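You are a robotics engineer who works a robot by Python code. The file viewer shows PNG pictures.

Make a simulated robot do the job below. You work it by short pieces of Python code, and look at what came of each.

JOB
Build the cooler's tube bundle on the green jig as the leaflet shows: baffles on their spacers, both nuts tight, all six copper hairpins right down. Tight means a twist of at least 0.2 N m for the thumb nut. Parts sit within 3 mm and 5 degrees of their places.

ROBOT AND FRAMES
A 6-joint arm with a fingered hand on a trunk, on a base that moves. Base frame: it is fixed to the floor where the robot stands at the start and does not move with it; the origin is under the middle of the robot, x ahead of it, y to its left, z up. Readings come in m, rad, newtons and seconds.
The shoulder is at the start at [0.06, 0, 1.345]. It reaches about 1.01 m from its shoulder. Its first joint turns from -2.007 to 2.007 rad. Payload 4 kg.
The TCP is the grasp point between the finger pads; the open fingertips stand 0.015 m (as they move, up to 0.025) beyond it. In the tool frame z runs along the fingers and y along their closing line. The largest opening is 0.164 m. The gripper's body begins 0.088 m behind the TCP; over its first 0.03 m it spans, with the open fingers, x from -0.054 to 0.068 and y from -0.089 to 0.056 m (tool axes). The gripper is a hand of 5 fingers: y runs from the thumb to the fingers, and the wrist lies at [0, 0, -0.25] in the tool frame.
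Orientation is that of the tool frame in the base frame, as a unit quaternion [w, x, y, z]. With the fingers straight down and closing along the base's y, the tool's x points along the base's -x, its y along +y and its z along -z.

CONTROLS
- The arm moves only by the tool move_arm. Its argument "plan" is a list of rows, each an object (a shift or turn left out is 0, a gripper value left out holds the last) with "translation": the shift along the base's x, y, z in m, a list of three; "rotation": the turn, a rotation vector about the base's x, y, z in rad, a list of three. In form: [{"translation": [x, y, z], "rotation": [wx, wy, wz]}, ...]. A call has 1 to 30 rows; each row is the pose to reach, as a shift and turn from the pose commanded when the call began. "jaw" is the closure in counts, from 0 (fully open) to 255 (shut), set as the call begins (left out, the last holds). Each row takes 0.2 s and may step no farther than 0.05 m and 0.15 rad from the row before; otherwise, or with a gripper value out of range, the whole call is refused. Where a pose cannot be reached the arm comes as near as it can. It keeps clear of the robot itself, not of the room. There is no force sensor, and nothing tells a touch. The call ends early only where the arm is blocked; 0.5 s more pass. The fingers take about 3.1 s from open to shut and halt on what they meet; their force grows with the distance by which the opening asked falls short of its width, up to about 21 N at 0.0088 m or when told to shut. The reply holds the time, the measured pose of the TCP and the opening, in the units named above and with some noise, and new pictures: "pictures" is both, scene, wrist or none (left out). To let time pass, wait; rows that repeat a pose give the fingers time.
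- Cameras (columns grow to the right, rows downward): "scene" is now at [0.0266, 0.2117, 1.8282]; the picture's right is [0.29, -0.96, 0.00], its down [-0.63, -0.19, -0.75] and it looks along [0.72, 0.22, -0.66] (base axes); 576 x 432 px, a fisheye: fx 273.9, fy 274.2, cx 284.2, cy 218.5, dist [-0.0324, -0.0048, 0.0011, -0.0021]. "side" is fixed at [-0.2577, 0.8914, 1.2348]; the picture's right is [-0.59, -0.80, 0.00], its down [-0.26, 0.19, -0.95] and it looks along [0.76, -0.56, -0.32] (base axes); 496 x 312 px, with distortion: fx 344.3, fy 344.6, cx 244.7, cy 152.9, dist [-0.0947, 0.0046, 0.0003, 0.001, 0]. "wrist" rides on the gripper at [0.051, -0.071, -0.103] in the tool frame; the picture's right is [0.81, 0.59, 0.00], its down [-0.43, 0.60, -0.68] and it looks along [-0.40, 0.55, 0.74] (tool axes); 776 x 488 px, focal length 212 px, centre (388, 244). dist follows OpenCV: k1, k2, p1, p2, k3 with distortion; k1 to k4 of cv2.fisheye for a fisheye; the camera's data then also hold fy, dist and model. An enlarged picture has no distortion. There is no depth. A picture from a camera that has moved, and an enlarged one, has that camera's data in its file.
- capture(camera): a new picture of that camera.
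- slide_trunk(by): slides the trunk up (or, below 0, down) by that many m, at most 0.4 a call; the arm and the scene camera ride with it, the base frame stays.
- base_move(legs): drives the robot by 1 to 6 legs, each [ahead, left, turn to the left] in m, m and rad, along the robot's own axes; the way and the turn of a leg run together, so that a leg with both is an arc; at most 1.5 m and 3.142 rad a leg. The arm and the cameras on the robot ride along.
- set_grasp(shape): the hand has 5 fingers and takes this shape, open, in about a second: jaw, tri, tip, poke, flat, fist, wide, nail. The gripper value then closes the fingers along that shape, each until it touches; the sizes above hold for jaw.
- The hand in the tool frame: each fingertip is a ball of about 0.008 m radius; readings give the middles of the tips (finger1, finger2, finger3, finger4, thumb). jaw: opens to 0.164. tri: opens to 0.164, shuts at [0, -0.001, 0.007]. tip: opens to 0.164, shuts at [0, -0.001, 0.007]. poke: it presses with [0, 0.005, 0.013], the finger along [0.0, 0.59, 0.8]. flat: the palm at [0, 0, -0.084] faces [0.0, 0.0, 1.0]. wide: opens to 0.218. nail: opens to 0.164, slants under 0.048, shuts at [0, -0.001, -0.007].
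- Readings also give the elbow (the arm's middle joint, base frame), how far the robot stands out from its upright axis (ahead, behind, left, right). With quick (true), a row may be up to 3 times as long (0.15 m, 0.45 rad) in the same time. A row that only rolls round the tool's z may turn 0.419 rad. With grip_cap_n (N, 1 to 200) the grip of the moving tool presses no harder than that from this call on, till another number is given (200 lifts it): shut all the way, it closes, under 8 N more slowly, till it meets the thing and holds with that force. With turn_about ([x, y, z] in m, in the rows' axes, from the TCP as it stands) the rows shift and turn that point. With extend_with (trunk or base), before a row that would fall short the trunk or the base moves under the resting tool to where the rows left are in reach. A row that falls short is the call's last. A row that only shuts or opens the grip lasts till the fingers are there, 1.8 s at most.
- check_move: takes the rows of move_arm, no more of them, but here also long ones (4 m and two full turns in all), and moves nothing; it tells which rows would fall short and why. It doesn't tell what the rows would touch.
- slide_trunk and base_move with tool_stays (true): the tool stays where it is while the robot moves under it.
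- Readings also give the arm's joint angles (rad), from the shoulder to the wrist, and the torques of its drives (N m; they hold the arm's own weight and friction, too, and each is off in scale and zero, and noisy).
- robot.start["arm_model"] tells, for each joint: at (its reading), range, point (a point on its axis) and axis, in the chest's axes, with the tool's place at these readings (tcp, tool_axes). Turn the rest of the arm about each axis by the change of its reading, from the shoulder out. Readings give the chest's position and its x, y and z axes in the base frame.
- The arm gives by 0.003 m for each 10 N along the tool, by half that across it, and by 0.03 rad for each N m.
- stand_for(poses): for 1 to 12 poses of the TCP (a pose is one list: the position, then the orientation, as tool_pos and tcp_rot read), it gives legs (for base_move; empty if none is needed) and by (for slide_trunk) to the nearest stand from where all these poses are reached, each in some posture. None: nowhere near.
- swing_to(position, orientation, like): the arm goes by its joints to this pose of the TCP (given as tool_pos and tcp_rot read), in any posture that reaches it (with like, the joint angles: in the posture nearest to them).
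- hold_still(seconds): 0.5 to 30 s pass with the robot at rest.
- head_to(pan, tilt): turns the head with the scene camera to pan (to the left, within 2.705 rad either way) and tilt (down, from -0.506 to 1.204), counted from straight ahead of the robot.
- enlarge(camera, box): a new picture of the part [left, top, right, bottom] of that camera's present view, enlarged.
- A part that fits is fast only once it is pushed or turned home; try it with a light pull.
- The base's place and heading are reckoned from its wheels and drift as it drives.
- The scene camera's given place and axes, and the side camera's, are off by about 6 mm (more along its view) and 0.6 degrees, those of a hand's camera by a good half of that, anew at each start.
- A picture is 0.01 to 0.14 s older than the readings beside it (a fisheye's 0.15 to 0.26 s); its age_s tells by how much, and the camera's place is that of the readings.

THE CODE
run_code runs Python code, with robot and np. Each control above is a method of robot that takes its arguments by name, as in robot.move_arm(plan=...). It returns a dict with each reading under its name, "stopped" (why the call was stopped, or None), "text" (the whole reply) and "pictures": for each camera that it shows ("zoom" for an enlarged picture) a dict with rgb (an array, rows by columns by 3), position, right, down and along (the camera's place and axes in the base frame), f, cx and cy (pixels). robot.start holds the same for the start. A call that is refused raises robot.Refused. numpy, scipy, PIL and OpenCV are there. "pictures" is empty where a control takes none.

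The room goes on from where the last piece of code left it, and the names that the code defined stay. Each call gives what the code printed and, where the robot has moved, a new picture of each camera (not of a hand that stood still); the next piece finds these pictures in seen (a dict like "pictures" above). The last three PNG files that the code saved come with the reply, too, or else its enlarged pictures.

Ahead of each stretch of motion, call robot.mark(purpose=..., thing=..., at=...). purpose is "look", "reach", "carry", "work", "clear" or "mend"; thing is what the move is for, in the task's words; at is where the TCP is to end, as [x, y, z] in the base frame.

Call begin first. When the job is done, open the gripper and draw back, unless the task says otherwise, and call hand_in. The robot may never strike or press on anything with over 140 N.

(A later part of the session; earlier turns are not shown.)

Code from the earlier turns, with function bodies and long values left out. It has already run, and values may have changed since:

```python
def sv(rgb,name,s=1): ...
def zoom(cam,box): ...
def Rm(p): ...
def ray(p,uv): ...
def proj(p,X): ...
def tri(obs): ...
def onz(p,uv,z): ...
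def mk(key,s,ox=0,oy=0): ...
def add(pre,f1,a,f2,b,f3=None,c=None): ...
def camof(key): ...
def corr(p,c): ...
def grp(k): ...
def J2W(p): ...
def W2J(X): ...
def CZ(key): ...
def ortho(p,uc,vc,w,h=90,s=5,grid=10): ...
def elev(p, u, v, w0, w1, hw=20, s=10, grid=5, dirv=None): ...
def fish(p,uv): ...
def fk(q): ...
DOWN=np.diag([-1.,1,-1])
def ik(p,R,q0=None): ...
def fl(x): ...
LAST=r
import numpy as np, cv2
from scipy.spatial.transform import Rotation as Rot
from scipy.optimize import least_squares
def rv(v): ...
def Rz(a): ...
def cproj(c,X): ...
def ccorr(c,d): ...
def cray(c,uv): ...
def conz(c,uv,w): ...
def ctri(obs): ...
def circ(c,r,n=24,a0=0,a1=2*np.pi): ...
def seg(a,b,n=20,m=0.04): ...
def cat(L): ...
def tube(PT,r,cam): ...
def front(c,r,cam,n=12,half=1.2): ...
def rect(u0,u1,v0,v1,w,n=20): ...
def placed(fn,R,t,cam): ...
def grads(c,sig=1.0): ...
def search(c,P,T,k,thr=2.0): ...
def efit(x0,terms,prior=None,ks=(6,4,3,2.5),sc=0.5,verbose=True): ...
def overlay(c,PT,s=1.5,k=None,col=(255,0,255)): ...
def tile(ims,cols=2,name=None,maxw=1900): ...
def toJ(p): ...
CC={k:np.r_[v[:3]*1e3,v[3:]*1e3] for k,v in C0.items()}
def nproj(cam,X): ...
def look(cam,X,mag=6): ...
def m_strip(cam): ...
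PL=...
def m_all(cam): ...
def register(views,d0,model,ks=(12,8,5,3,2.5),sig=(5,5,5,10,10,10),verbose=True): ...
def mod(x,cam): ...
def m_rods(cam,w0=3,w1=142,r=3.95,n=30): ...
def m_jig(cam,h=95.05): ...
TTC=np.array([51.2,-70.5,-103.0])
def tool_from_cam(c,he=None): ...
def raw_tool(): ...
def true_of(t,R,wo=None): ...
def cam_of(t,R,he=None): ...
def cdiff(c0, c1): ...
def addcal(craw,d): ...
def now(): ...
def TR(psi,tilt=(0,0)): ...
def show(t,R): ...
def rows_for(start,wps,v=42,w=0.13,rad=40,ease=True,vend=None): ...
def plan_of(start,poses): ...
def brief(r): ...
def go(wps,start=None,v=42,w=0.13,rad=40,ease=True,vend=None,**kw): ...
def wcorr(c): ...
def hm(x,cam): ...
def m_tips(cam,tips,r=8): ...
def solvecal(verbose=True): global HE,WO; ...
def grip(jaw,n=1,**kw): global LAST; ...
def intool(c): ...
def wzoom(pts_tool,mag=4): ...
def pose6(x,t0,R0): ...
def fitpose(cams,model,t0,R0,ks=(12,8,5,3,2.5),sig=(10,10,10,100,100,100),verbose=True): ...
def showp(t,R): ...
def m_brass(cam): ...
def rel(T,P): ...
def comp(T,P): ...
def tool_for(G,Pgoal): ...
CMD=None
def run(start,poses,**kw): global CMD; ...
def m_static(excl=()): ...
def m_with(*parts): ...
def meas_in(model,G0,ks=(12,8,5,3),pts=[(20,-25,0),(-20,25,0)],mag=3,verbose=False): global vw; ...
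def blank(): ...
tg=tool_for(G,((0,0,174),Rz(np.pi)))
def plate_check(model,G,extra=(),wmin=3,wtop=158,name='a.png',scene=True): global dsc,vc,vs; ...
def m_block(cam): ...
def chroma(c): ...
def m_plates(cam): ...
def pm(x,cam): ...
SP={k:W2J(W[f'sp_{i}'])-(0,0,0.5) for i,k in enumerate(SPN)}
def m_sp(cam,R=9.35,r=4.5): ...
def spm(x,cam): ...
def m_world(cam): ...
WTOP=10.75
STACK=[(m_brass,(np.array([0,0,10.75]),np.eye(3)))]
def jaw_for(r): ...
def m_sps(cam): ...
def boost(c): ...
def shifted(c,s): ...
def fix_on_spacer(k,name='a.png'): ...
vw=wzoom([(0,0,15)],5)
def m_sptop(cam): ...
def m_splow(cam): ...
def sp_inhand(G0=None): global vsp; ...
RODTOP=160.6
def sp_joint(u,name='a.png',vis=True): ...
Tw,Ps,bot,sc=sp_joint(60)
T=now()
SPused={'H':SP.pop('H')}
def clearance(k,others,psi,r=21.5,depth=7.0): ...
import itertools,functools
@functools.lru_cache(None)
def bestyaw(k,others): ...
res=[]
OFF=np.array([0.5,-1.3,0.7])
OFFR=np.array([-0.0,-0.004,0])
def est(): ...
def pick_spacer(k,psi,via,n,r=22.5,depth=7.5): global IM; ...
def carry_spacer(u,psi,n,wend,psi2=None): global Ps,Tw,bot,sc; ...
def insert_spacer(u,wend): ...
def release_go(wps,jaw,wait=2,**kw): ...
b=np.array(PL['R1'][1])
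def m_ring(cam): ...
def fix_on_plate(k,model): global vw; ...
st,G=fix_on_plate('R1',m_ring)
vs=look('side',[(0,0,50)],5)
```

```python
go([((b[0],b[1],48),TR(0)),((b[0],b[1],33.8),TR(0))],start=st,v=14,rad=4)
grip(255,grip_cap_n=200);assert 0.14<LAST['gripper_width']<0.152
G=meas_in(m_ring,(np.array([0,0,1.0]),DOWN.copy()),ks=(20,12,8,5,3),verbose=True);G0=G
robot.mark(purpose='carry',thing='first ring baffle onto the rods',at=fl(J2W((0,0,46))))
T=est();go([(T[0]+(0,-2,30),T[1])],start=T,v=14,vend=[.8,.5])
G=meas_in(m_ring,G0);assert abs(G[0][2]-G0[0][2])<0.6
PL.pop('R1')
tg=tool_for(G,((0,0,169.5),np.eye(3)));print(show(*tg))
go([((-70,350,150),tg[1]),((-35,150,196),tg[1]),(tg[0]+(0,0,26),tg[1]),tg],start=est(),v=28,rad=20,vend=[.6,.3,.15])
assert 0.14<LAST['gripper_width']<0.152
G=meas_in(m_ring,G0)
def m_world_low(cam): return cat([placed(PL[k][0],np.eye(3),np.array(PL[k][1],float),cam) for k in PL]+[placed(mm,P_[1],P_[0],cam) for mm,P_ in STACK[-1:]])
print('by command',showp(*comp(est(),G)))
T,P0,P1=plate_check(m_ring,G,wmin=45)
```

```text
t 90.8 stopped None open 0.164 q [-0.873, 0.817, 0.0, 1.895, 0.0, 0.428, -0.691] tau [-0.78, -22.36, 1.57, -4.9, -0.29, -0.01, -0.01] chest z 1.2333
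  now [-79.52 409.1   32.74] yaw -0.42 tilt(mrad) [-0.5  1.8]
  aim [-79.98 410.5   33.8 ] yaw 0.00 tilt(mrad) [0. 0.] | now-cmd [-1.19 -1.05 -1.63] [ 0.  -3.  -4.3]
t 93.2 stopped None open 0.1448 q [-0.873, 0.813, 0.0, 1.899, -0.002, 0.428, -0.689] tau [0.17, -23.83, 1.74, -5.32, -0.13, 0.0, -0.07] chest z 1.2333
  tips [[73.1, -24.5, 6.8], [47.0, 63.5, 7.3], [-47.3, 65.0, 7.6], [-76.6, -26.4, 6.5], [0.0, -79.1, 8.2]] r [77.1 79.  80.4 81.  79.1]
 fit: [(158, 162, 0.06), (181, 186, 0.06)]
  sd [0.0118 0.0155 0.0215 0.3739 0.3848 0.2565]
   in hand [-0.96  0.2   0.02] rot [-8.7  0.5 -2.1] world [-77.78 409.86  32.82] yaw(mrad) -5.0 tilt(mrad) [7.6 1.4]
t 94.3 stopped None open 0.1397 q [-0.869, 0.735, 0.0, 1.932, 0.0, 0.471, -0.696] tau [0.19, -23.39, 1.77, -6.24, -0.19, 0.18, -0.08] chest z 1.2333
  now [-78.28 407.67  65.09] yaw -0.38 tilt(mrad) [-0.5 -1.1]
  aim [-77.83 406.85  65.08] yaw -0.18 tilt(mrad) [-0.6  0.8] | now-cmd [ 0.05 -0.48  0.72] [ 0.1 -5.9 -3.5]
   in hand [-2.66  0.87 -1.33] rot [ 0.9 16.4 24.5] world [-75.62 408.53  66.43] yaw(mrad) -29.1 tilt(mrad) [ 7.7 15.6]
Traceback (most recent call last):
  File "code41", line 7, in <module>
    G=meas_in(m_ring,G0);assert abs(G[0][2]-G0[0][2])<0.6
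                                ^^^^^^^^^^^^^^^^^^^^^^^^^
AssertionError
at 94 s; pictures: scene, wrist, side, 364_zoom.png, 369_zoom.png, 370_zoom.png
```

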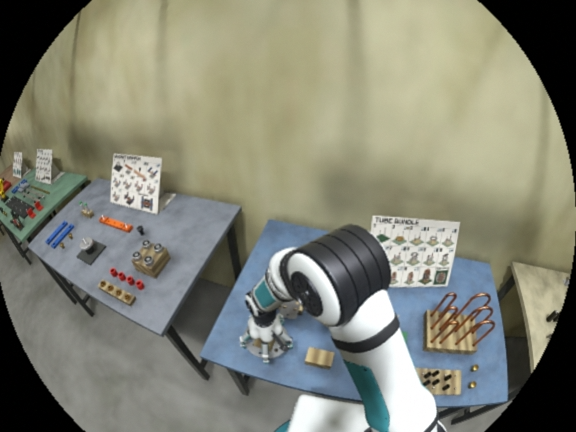

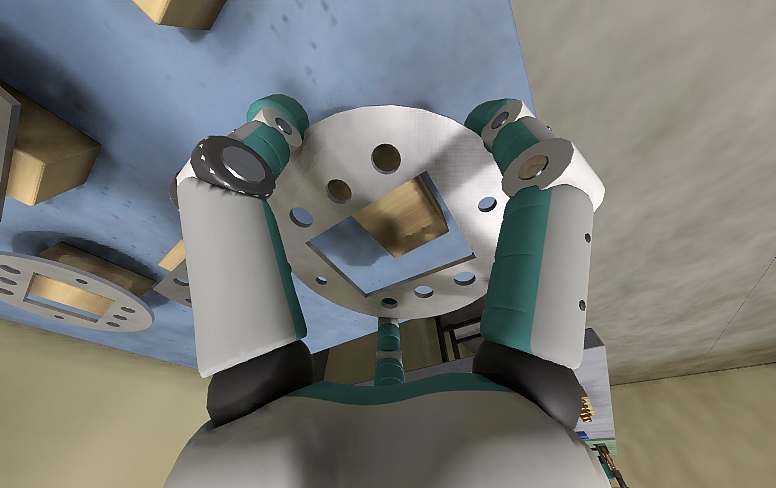

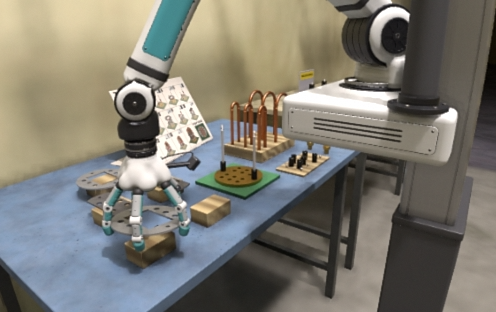

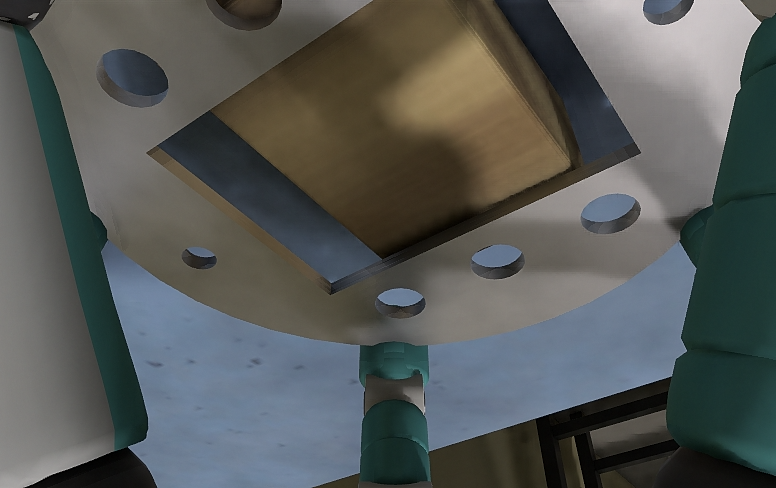

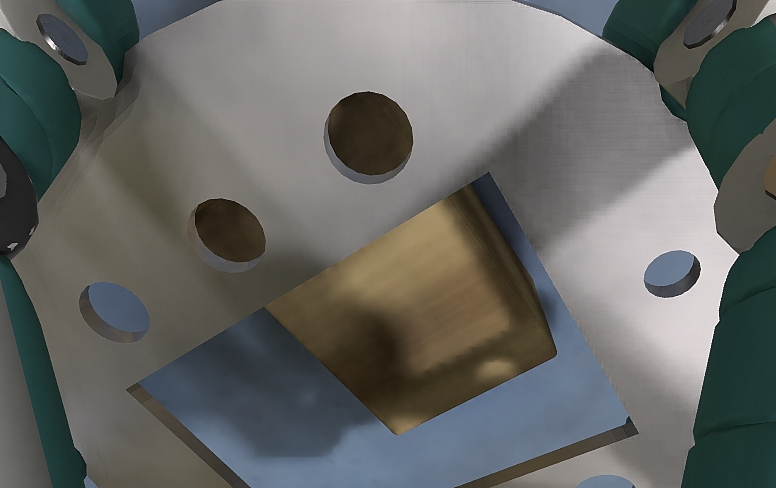

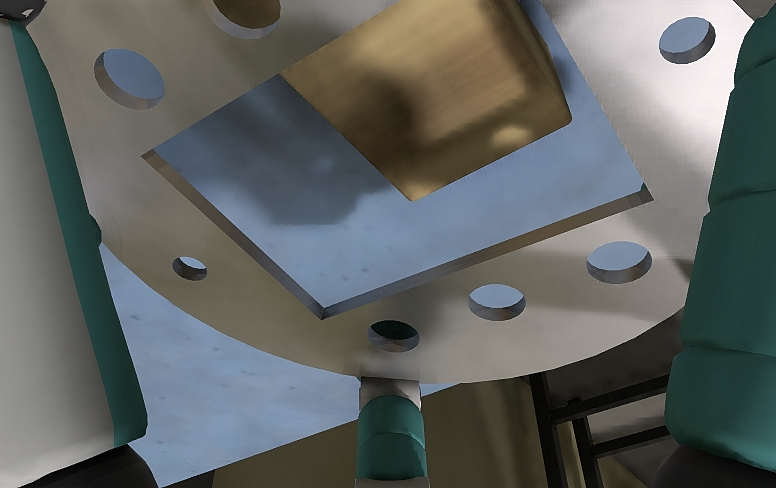

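```python
def score(cams,model,P_,k=3):
    s=0
    for c in cams:
        P3,T3=placed(model,P_[1],P_[0],c['t']);q,n,ok,w=search(c,P3,T3,k);s+=(ok&(np.abs(((cproj(c,P3)-q)*n).sum(1))<1)).sum()
    return s
cams=[intool(c) for c in vw]
c0=cams[0];c1=cams[1]
# hand-picked hole centres
obs=[(c0,(369,137),(-30,-45)),(c0,(227,235),(0,-45)),(c0,(114,312),(30,-45)),(c0,(672,274),(-60,0)),(c1,(190,268),(60,0)),(c1,(393,336),(30,45)),(c1,(497,302),(0,45)),(c1,(619,262),(-30,45))]
def f(x):
    t,R=pose6(x,*G0);return np.concatenate([cproj(c,t+R@np.array([*p,0.]))-uv for c,uv,p in obs])
s=least_squares(f,np.zeros(6));print(s.x,s.fun)
G=fitpose(cams,m_ring,*pose6(s.x,*G0),ks=(5,3));print(G[0],Rot.from_matrix(G[1]@DOWN).as_rotvec()*1e3,showp(*comp(est(),G)))
print(np.round(np.array(LAST['fingertips'])*1e3,1))
vs=look('side',[(-80,410,80)],4.5);cs=ccorr(vs[0],CC['side']);Pp=comp(est(),G)
sv(overlay(cs,placed(m_ring,Pp[1],Pp[0],cs['t']),3),'a.png')
```

```text
[  -0.6638   -0.0934   -7.8726 -102.6379   54.6941   20.6594] [-0.1105  0.8023 -0.1937  0.0268  0.4792 -0.1101  0.5614 -0.9097 -0.4697 -0.1435  0.1145 -0.0854 -0.5198  0.1654 -0.0857  0.1904]
 fit: [(130, 135, 0.07), (199, 203, 0.09)]
  sd [0.0107 0.0147 0.0181 0.3599 0.3555 0.2588]
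[-1.8497  0.2075 -7.893 ] [-110.4244   56.0627   17.5173] [-75.97 407.06  72.97] yaw(mrad) -20.7 tilt(mrad) [110.5  55.5]
[[ 69.9 -24.5   7.1]
 [ 41.7  58.8   6.8]
 [-47.4  62.5   7. ]
 [-74.5 -26.1   7.1]
 [ -0.5 -78.3   6.2]]
at 94 s; pictures: a.png
```

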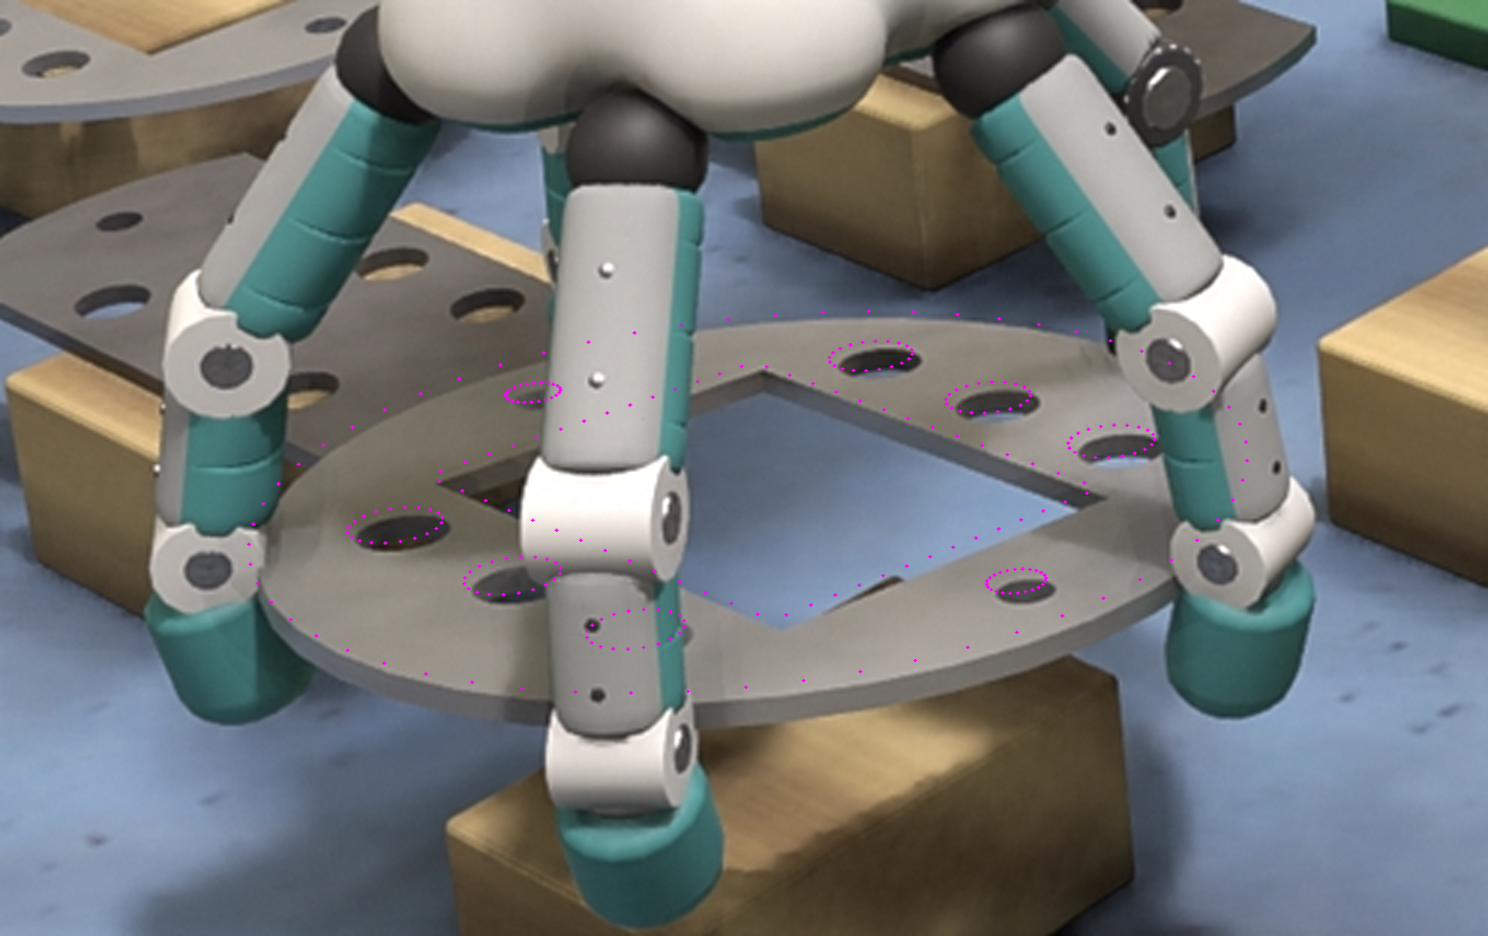

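```python
robot.mark(purpose='mend',thing='first ring baffle, tilted in the fingers',at=fl(J2W(b-(0,0,13))))
T=est();go([((b[0],b[1],42),TR(0)),((b[0],b[1],19.5),TR(0))],start=(T[0]+(-2.1,1.6,-1.3),T[1]),v=12,rad=4)
def multi_in(model,G0,zs=(0,),pts=[(20,-25,0),(-20,25,0)]):
    global vw
    vw=wzoom([np.array(p)+(0,0,G0[0][2]) for p in pts],3);cams=[intool(c) for c in vw];best=None
    for z in zs:
        g=fitpose(cams,model,G0[0]+(0,0,z),G0[1],ks=(24,16,12,8,5,3),verbose=False);s=score(cams,model,g)
        if best is None or s>best[0]: best=(s,g)
        if s>270: break
    s,g=best;print('   in hand score',s,np.round(g[0],2),'rot',np.round(Rot.from_matrix(g[1]@DOWN).as_rotvec()*1e3,1),'world',showp(*comp(est(),g)));return g,s
G,s=multi_in(m_ring,(np.array([-1,0,-13.]),DOWN.copy()),(0,2,-2));print(np.round(np.array(LAST['fingertips'])*1e3,1))
assert s>200
robot.mark(purpose='carry',thing='first ring baffle onto the rods',at=fl(J2W((0,0,32))))
T=est();go([(T[0]+(0,-2,38),T[1])],start=T,v=14,vend=[.8,.5])
G,s=multi_in(m_ring,G,(0,2,-2))
vs=look('side',[(-80,410,70)],4.5);sv(vs[0]['rgb'],'a.png',2)
```

```text
t 96.2 stopped None open 0.1389 q [-0.878, 0.841, 0.0, 1.883, -0.024, 0.415, -0.672] tau [-0.08, -20.32, 1.85, -3.49, 0.11, -0.05, -0.04] chest z 1.2333
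  now [-77.05 411.26  22.48] yaw 0.09 tilt(mrad) [-7.  -7.7]
  aim [-79.98 410.5   19.5 ] yaw 0.00 tilt(mrad) [0. 0.] | now-cmd [1.33 1.07 2.38] [ -7.  -11.7   1.5]
   in hand score 350 [ -1.44  -0.15 -11.79] rot [-47.3  42.1  24.9] world [-76.43 408.74  32.59] yaw(mrad) -24.9 tilt(mrad) [47.8 41.5]
[[ 68.  -25.6   7.4]
 [ 43.1  59.2   7.5]
 [-47.   61.2   6.9]
 [-73.7 -26.7   6.8]
 [  0.2 -79.1   6.7]]
t 97.7 stopped None open 0.1389 q [-0.867, 0.75, 0.0, 1.93, 0.005, 0.457, -0.707] tau [-0.31, -22.8, 1.64, -6.22, -0.2, 0.16, -0.07] chest z 1.2333
  now [-78.65 406.22  56.99] yaw 0.04 tilt(mrad) [-1.   0.3]
  aim [-77.88 406.9   58.8 ] yaw 0.00 tilt(mrad) [-0. -0.] | now-cmd [-0.28 -1.97 -1.11] [-1.  -3.7  0.7]
   in hand score 346 [ -1.06  -0.25 -11.47] rot [-53.3  47.3  19.7] world [-76.82 406.65  70.27] yaw(mrad) -19.7 tilt(mrad) [53.8 46.8]
at 98 s; pictures: scene, wrist, side, a.png
```

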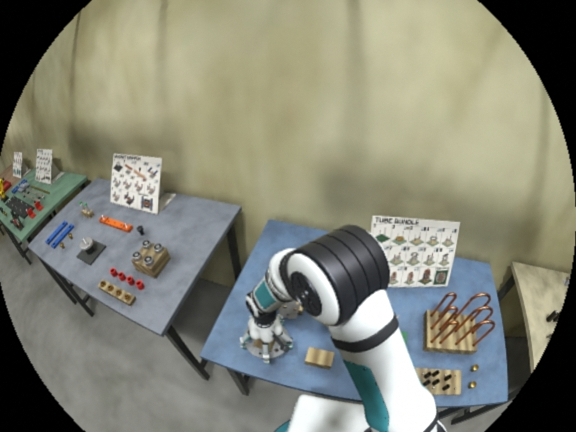

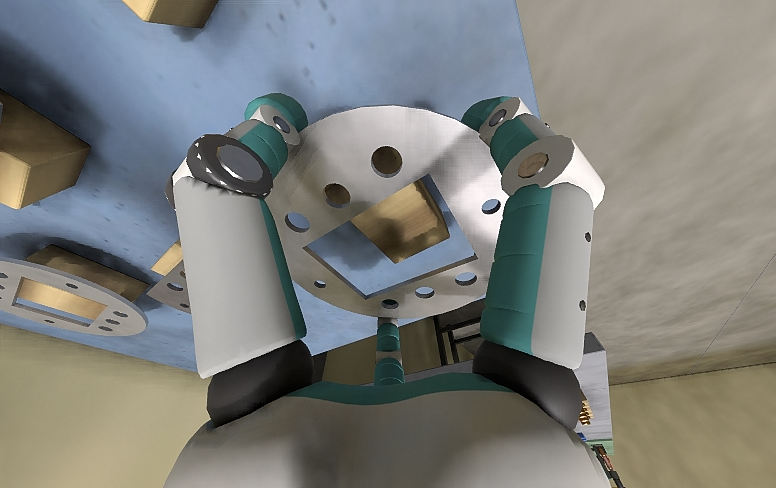

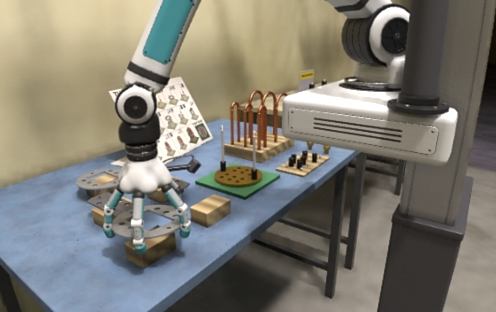

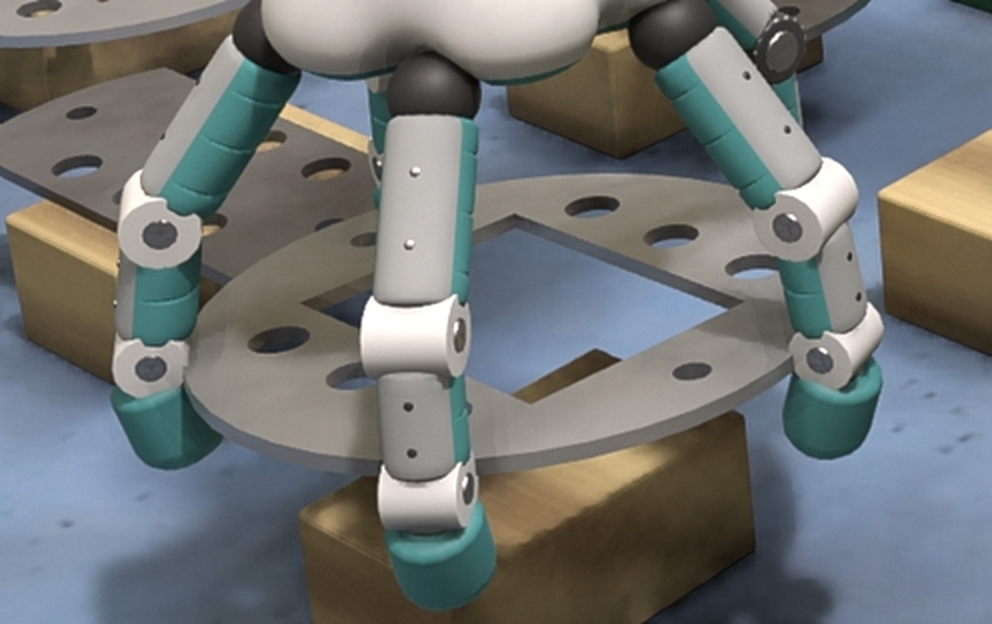

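```python
PL.pop('R1')
tg=tool_for(G,((0,0,170),np.eye(3)));print(show(*tg))
T=est()
go([((-70,350,150),TR(0)),((-35,150,194),tg[1]),((tg[0][0],tg[0][1],196),tg[1]),tg],start=T,v=28,rad=20,vend=[.6,.3,.15])
assert 0.13<LAST['gripper_width']<0.152
G,s=multi_in(m_ring,G,(0,2,-2))
def m_world_low(cam): return cat([placed(PL[k][0],np.eye(3),np.array(PL[k][1],float),cam) for k in PL]+[placed(mm,P_[1],P_[0],cam) for mm,P_ in STACK[-1:]])
T,P0,P1=plate_check(m_ring,G,wmin=45)
vq=look('wrist',[(20,20,WTOP),(110,280,30)],4)+look('wrist',[(-80,-80,0)],3.5)
tile([overlay(ccorr(v,wcorr(v)),m_world_low(v['t']),1.1) for v in vq[:2]],2,'b.png');
```

```text
[ -0.51  -0.38 158.5 ] yaw 1.13 tilt(mrad) [-52.9 -47.8]
t 102.4 stopped None open 0.1385 q [0.059, 0.328, 0.0, 2.311, -0.115, 0.456, -1.546] tau [-0.62, -16.9, 1.84, -6.3, -0.37, -0.13, -0.01] chest z 1.2336
  now [ -0.65  -0.14 158.58] yaw 1.14 tilt(mrad) [-54.3 -45. ]
  aim [ -0.51  -0.38 158.5 ] yaw 1.13 tilt(mrad) [-52.9 -47.8] | now-cmd [ 0.36 -1.06  0.78] [-1.4 -1.2  0.3]
   in hand score 346 [ -0.53  -0.14 -11.91] rot [-55.2  45.4  16.9] world [ -0.54   0.12 170.41] yaw(mrad) 2.7 tilt(mrad) [ 1.8 -1.8]
 reading [ -0.65   0.38 170.49] yaw(mrad) 3.0 tilt(mrad) [0.4 1. ]
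 fit: [(188, 202, 0.18), (102, 128, 0.31)]
  sd [0.0629 0.0655 0.0338 0.6247 0.6435 1.2736]
 side/head [ -0.28   0.03 170.47] yaw(mrad) 1.3 tilt(mrad) [1.1 2. ]
at 102 s; pictures: scene, wrist, side, a.png, b.png
```

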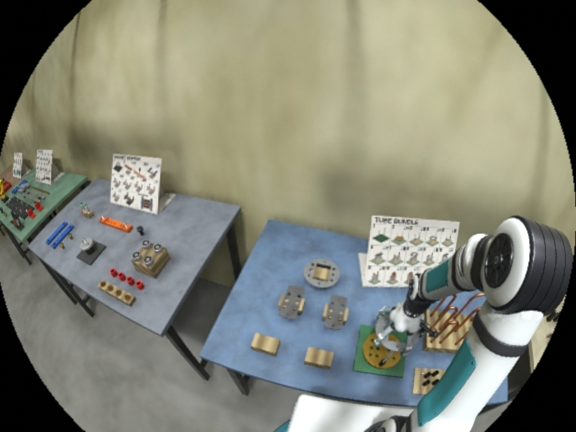

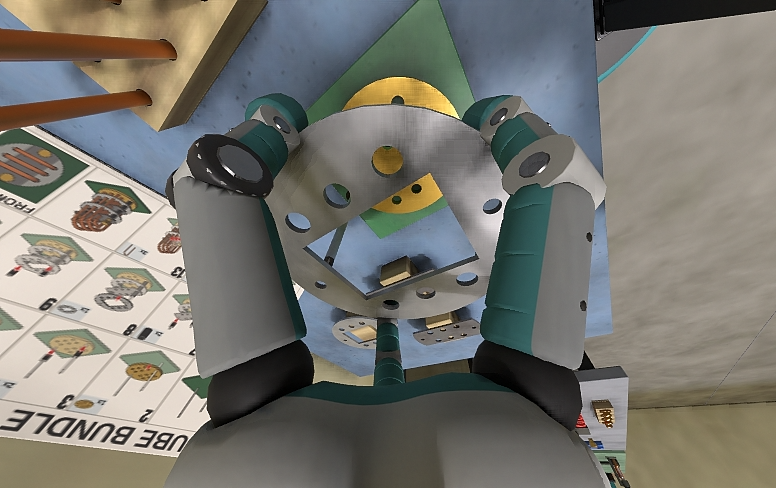

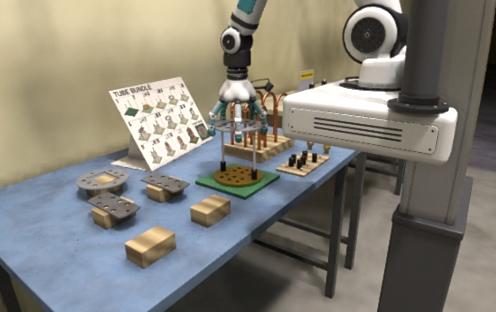

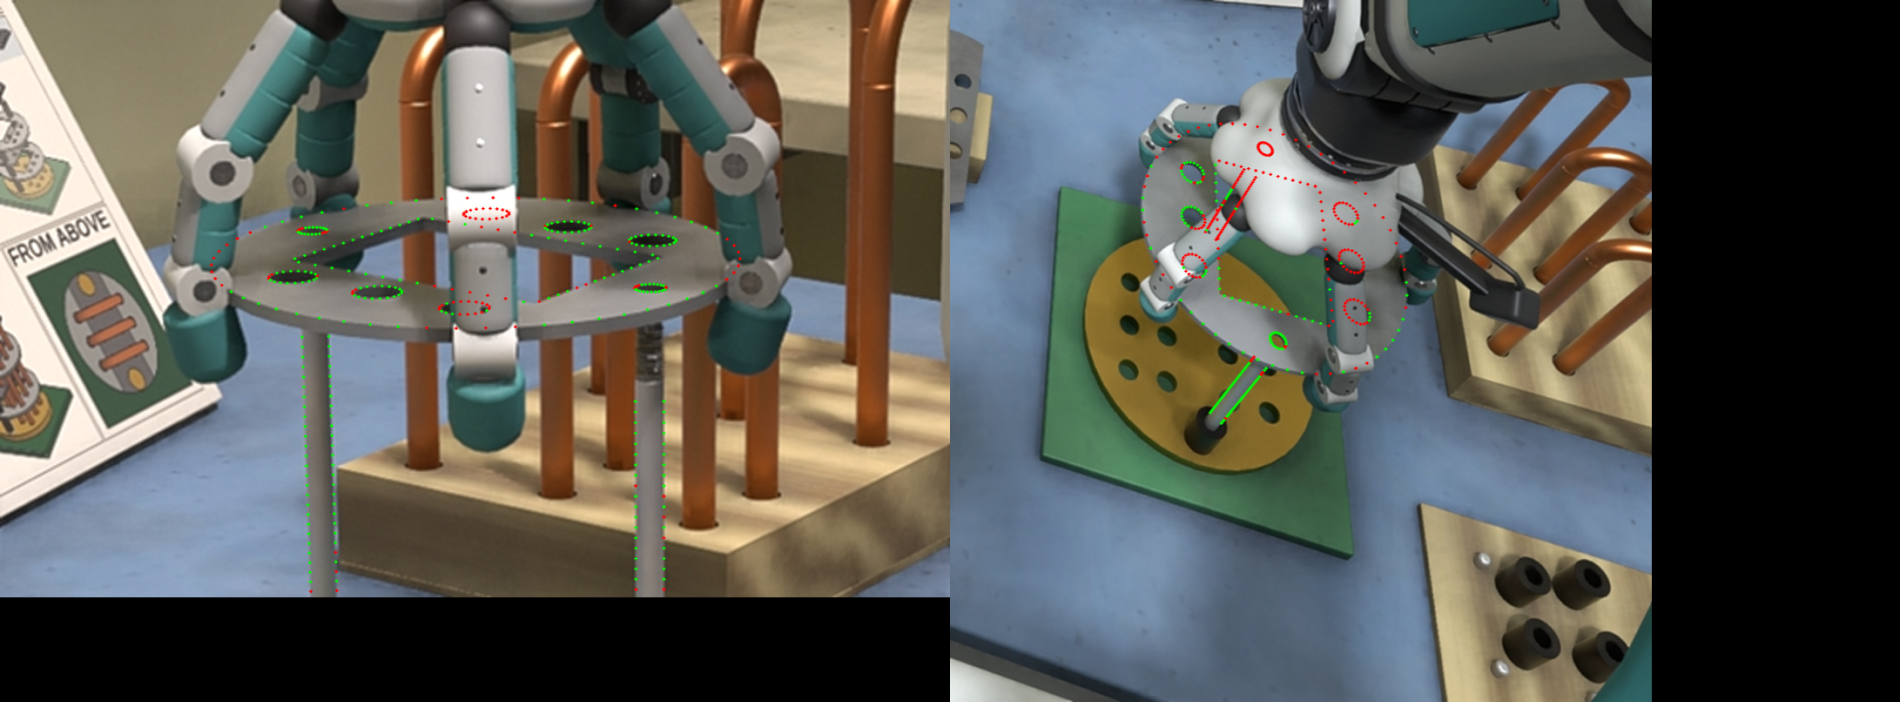

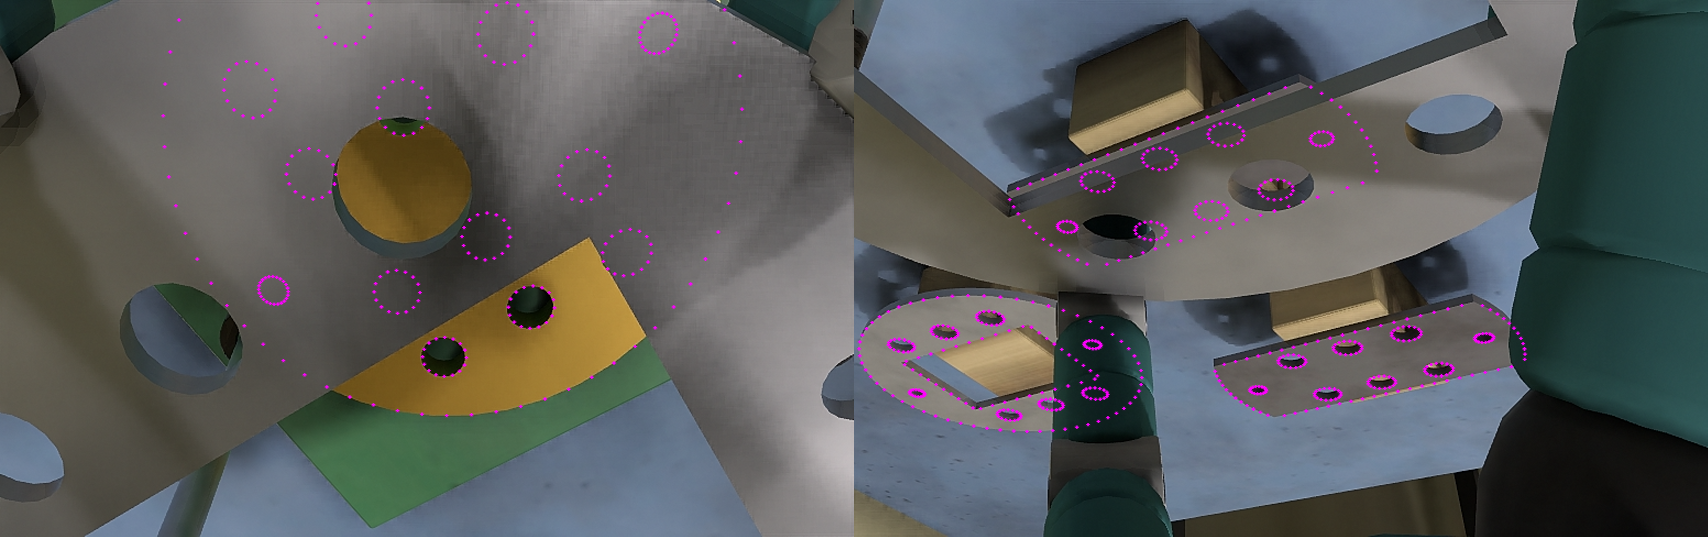

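```python
T=est();dl=np.array([0.4,-0.1,0]);Rn=Rz(-0.002)@T[1]
run(T,[(T[0]+dl+(0,0,-z),Rn) for z in (2.5,5,7.5,11,16,21)])
G1=G;G,s=multi_in(m_ring,G,(0,2,-2))
vs=look('side',[(0,0,150)],5)
tile([vw[0]['rgb'],cv2.resize(vs[0]['rgb'],None,fx=1.55,fy=1.55)],2,'a.png');
```

```text
t 104.2 stopped None open 0.1385 q [0.058, 0.384, 0.0, 2.306, -0.127, 0.407, -1.531] tau [-0.34, -17.17, 1.47, -6.16, -0.25, 0.02, -0.04] chest z 1.2336
  now [  0.93  -1.35 137.88] yaw 1.01 tilt(mrad) [-54.4 -44.8]
  aim [ -0.11  -0.48 137.5 ] yaw 1.00 tilt(mrad) [-53.  -47.7] | now-cmd [ 1.54 -2.17  1.08] [-1.4 -1.1 -0. ]
   in hand score 301 [ -0.56  -0.14 -11.96] rot [-55.2  45.   17. ] world [ -0.12   0.03 149.46] yaw(mrad) 0.6 tilt(mrad) [ 1.7 -2.2]
at 104 s; pictures: scene, wrist, side, a.png
```

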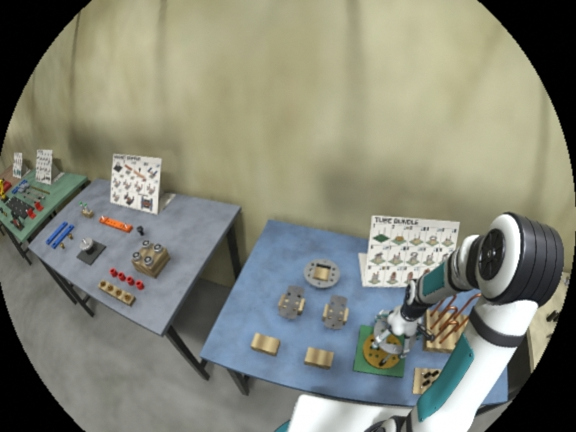

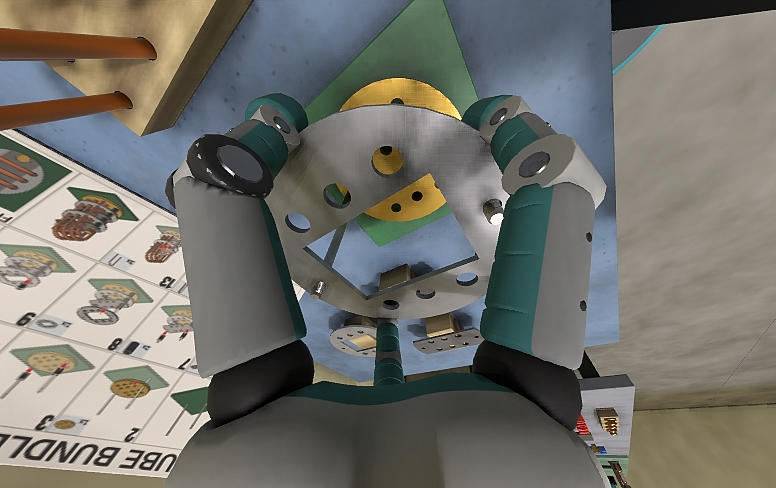

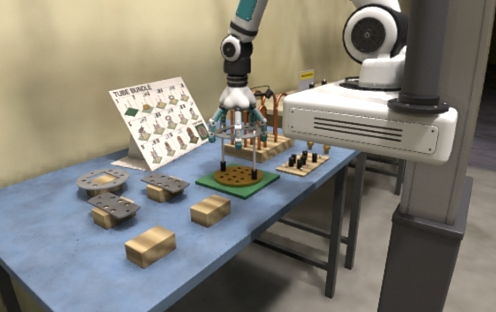

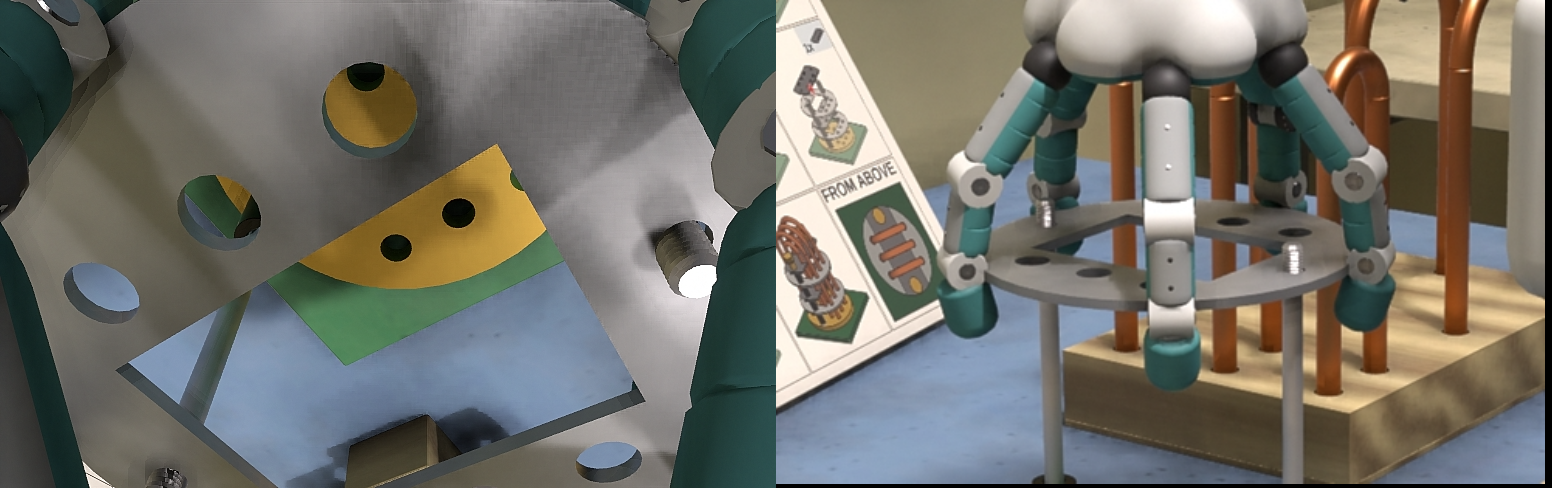

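```python
T=est();Pn=comp(T,G);print(showp(*Pn))
Rp=rv([0.044,0.034,0]);g1=tool_for(G,((0,0,115),Rp));g2=tool_for(G,((-0.2,0,47.5),Rp));print(show(*g1))
go([g1,g2],start=T,v=15,rad=5)
assert LAST['stopped'] is None and 0.13<LAST['gripper_width']<0.152
G,s=multi_in(m_ring,G,(0,2,-2))
assert abs(now()[0][2]-g2[0][2])<2.5
robot.mark(purpose='clear',thing='first ring baffle',at=fl(J2W((0,0,200))))
grip(0)
vw=look('wrist',[(-20,-25,44),(20,25,44),(60,0,80)],3)
Pr=(np.array([0,0,44.75]),np.eye(3));Gr,s=multi_in(m_ring,rel(est(),Pr),(0,2,-2))
vs=look('side',[(0,0,60)],5);Pq=fitpose([ccorr(vs[0],CC['side'])],m_ring,*Pr,ks=(5,3),sig=(.3,.3,3,10,10,10));print(showp(*Pq))
sv(vs[0]['rgb'],'a.png',1.8)
```

```text
[ -0.12   0.03 149.46] yaw(mrad) 0.6 tilt(mrad) [ 1.7 -2.2]
[ -0.43  -0.   103.03] yaw 0.97 tilt(mrad) [-10.8 -11.4]
t 106.7 stopped None open 0.1361 q [0.084, 0.688, 0.0, 2.215, -0.037, 0.22, -1.63] tau [0.14, -17.67, 1.88, -0.56, -0.37, 1.19, -0.06] chest z 1.2329
  now [-0.03 -0.77 35.44] yaw 0.78 tilt(mrad) [-10.  -15.2]
  aim [-0.63 -0.   35.53] yaw 0.97 tilt(mrad) [-10.8 -11.4] | now-cmd [ 1.09 -2.07  0.61] [ 0.8 -7.9 -3.6]
   in hand score 128 [ -0.3   -0.48 -16.92] rot [-83.9   2.5  18.7] world [-0.51 -0.3  52.46] yaw(mrad) -1.1 tilt(mrad) [73.1 -8.2]
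t 108.8 stopped None open 0.1639 q [0.084, 0.691, 0.0, 2.215, -0.037, 0.22, -1.632] tau [-0.61, -18.58, 1.58, -3.38, -0.3, -0.07, -0.02] chest z 1.2334
  tips [[85.9, -27.4, 6.8], [52.3, 72.3, 7.3], [-53.0, 73.2, 7.4], [-85.4, -28.5, 6.8], [-0.1, -90.3, 6.8]] r [90.2 89.2 90.4 90.  90.3]
   in hand score 315 [-1.5  -0.51 -9.56] rot [-9.4 13.7 15.2] world [ 0.77 -0.39 45.11] yaw(mrad) 1.9 tilt(mrad) [-1.6  2.3]
 fit: [(164, 185, 0.19)]
  sd [0.1851 0.2378 0.1178 0.9009 0.8776 2.0247]
[-0.1  -0.1  44.59] yaw(mrad) 3.2 tilt(mrad) [-0.5 -1.3]
at 109 s; pictures: scene, wrist, side, a.png
```

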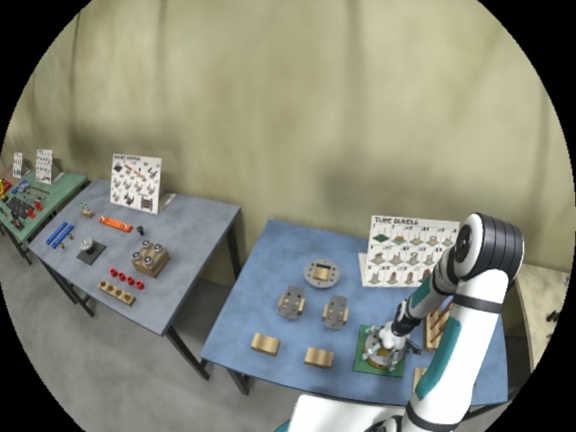

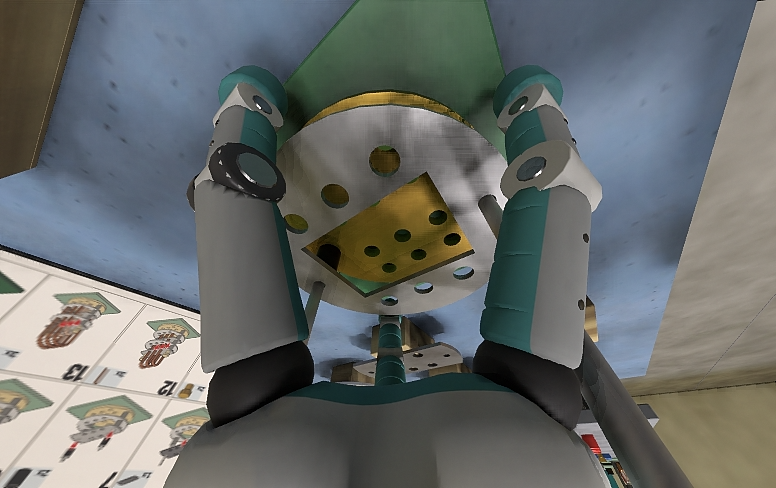

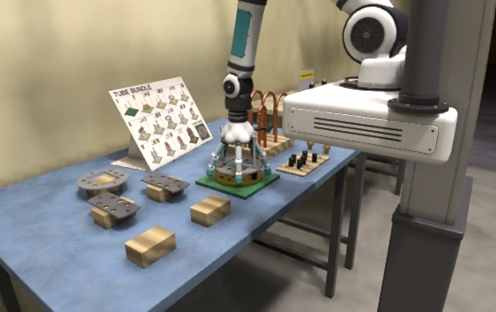

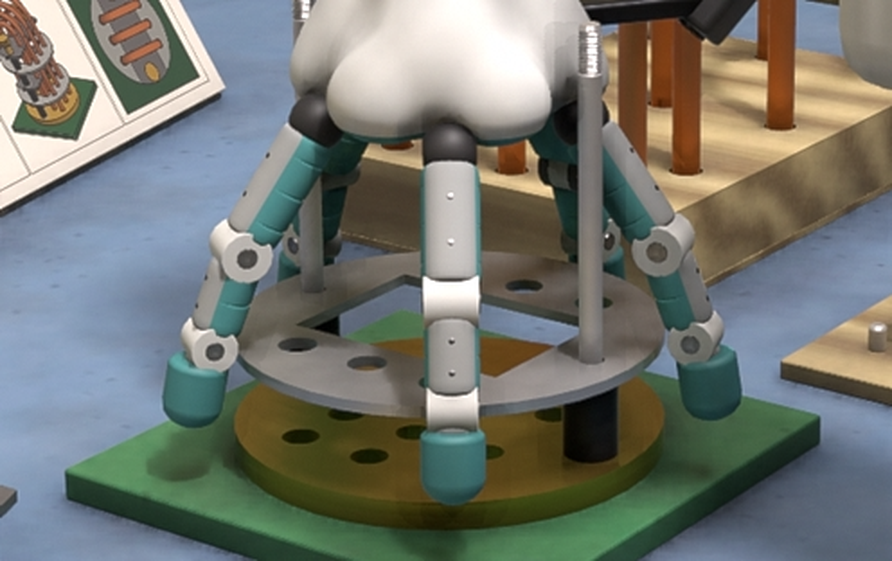

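```python
def fit_top(model,w,pts=None):
    """refine the seated top plate against the rods, in the hand camera"""
    v=look('wrist',pts or [(-20,-25,w),(20,25,w),(60,0,w+50),(-60,0,w+50),(110,280,30)],3.5);d0=wcorr(v[0])
    def mod(x,cam): return cat([m_rods(cam,w+2),placed(model,Rz(x[8]*1e-3),np.array([x[6],x[7],w+x[9]]),cam)]+[placed(PL[k][0],np.eye(3),np.array(PL[k][1],float),cam) for k in PL])
    x0=np.r_[d0,0,0,0,0];x,sd=efit(x0,[((lambda x,c=c:ccorr(c,x[:6])),mod) for c in v],prior=lambda x:(x-x0)/np.array([2,2,2,3,3,3,.3,.3,4,.3]),ks=(12,8,5,3))
    print(' top plate',x[6:],sd[6:]);return np.array([x[6],x[7],w+x[9]]),Rz(x[8]*1e-3)
WTOP=44.75;STACK.append((m_ring,fit_top(m_ring,WTOP)))
go([((0,0,110),TR(0)),((0,0,200),TR(0))],start=est(),v=40,vend=[.8,.5])
pick_spacer('G',-26,[((-60,-140,195),TR(-10))],3)
carry_spacer(60,-26,3,84,psi2=-11)
```

```text
fit: [(128, 129, 0.08), (181, 181, 0.07), (99, 114, 0.12), (59, 59, 0.09), (156, 184, 0.16)]
 top plate [-0.3685  0.1378 -0.6622 -0.0361] [0.0161 0.0286 0.2814 0.0499]
t 110.5 stopped None open 0.1639 q [0.086, 0.246, 0.0, 2.271, -0.003, 0.625, -1.653] tau [-0.41, -14.28, 1.57, -6.98, -0.25, 0.14, -0.01] chest z 1.2337
  now [ -0.84   1.82 199.13] yaw -0.07 tilt(mrad) [-2.4  1.5]
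  aim [  0.   0. 200.] yaw 0.00 tilt(mrad) [0. 0.] | now-cmd [-0.34  0.52 -0.17] [-2.5 -2.5 -1.2]
t 114.0 stopped None open 0.027 q [0.862, 0.661, 0.0, 2.194, 0.014, 0.283, -1.995] tau [-0.6, -19.28, 1.91, -3.25, -0.22, 0.14, -0.03] chest z 1.2343
  now [-130.03 -269.74   50.08] yaw -25.66 tilt(mrad) [ 1.4 -5.8]
  aim [-130.27 -270.27   50.  ] yaw -26.00 tilt(mrad) [0. 0.] | now-cmd [ 0.73 -0.77  0.78] [-0.4 -9.4  6. ]
 spacer fix G 57 [ 0.4528 -0.9254  0.3757]
 true [-129.58 -270.66   50.45] yaw -25.66 tilt(mrad) [ 1.4 -5.8] true-cmd [ 1.187  -1.6928  1.1537]
t 115.1 stopped None open 0.0272 q [0.86, 0.735, 0.0, 2.166, -0.017, 0.243, -1.953] tau [-0.46, -19.79, 1.97, -3.18, -0.25, -0.02, 0.0] chest z 1.2343
  now [-132.51 -269.69   24.33] yaw -26.26 tilt(mrad) [-2.   4.7]
  aim [-130.27 -270.27   26.  ] yaw -26.00 tilt(mrad) [0. 0.] | now-cmd [-1.06 -1.11 -0.52] [-2.4 -4.7  1.4]
t 116.2 stopped None open 0.0094 q [0.86, 0.733, 0.0, 2.168, -0.017, 0.243, -1.953] tau [-0.34, -19.02, 1.56, -3.2, -0.18, -0.04, -0.03] chest z 1.2342
  tips [[13.9, -4.7, 6.9], [8.8, 12.0, 7.5], [-8.7, 12.1, 8.1], [-13.8, -5.0, 6.9], [0.0, -13.0, 7.2]] r [14.7 14.9 14.9 14.7 13. ]
Traceback (most recent call last):
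  File "code47", line 10, in <module>
    pick_spacer('G',-26,[((-60,-140,195),TR(-10))],3)
    ~~~~~~~~~~~^^^^^^^^^^^^^^^^^^^^^^^^^^^^^^^^^^^^^^
  File "code39", line 13, in pick_spacer
    grip(255,grip_cap_n=10);assert 0.012<LAST['gripper_width']<0.018
                                   ^^^^^^^^^^^^^^^^^^^^^^^^^^^^^^^^^
AssertionError
at 116 s; pictures: scene, wrist, side, 434_zoom.png, 435_zoom.png, 443_zoom.png
```

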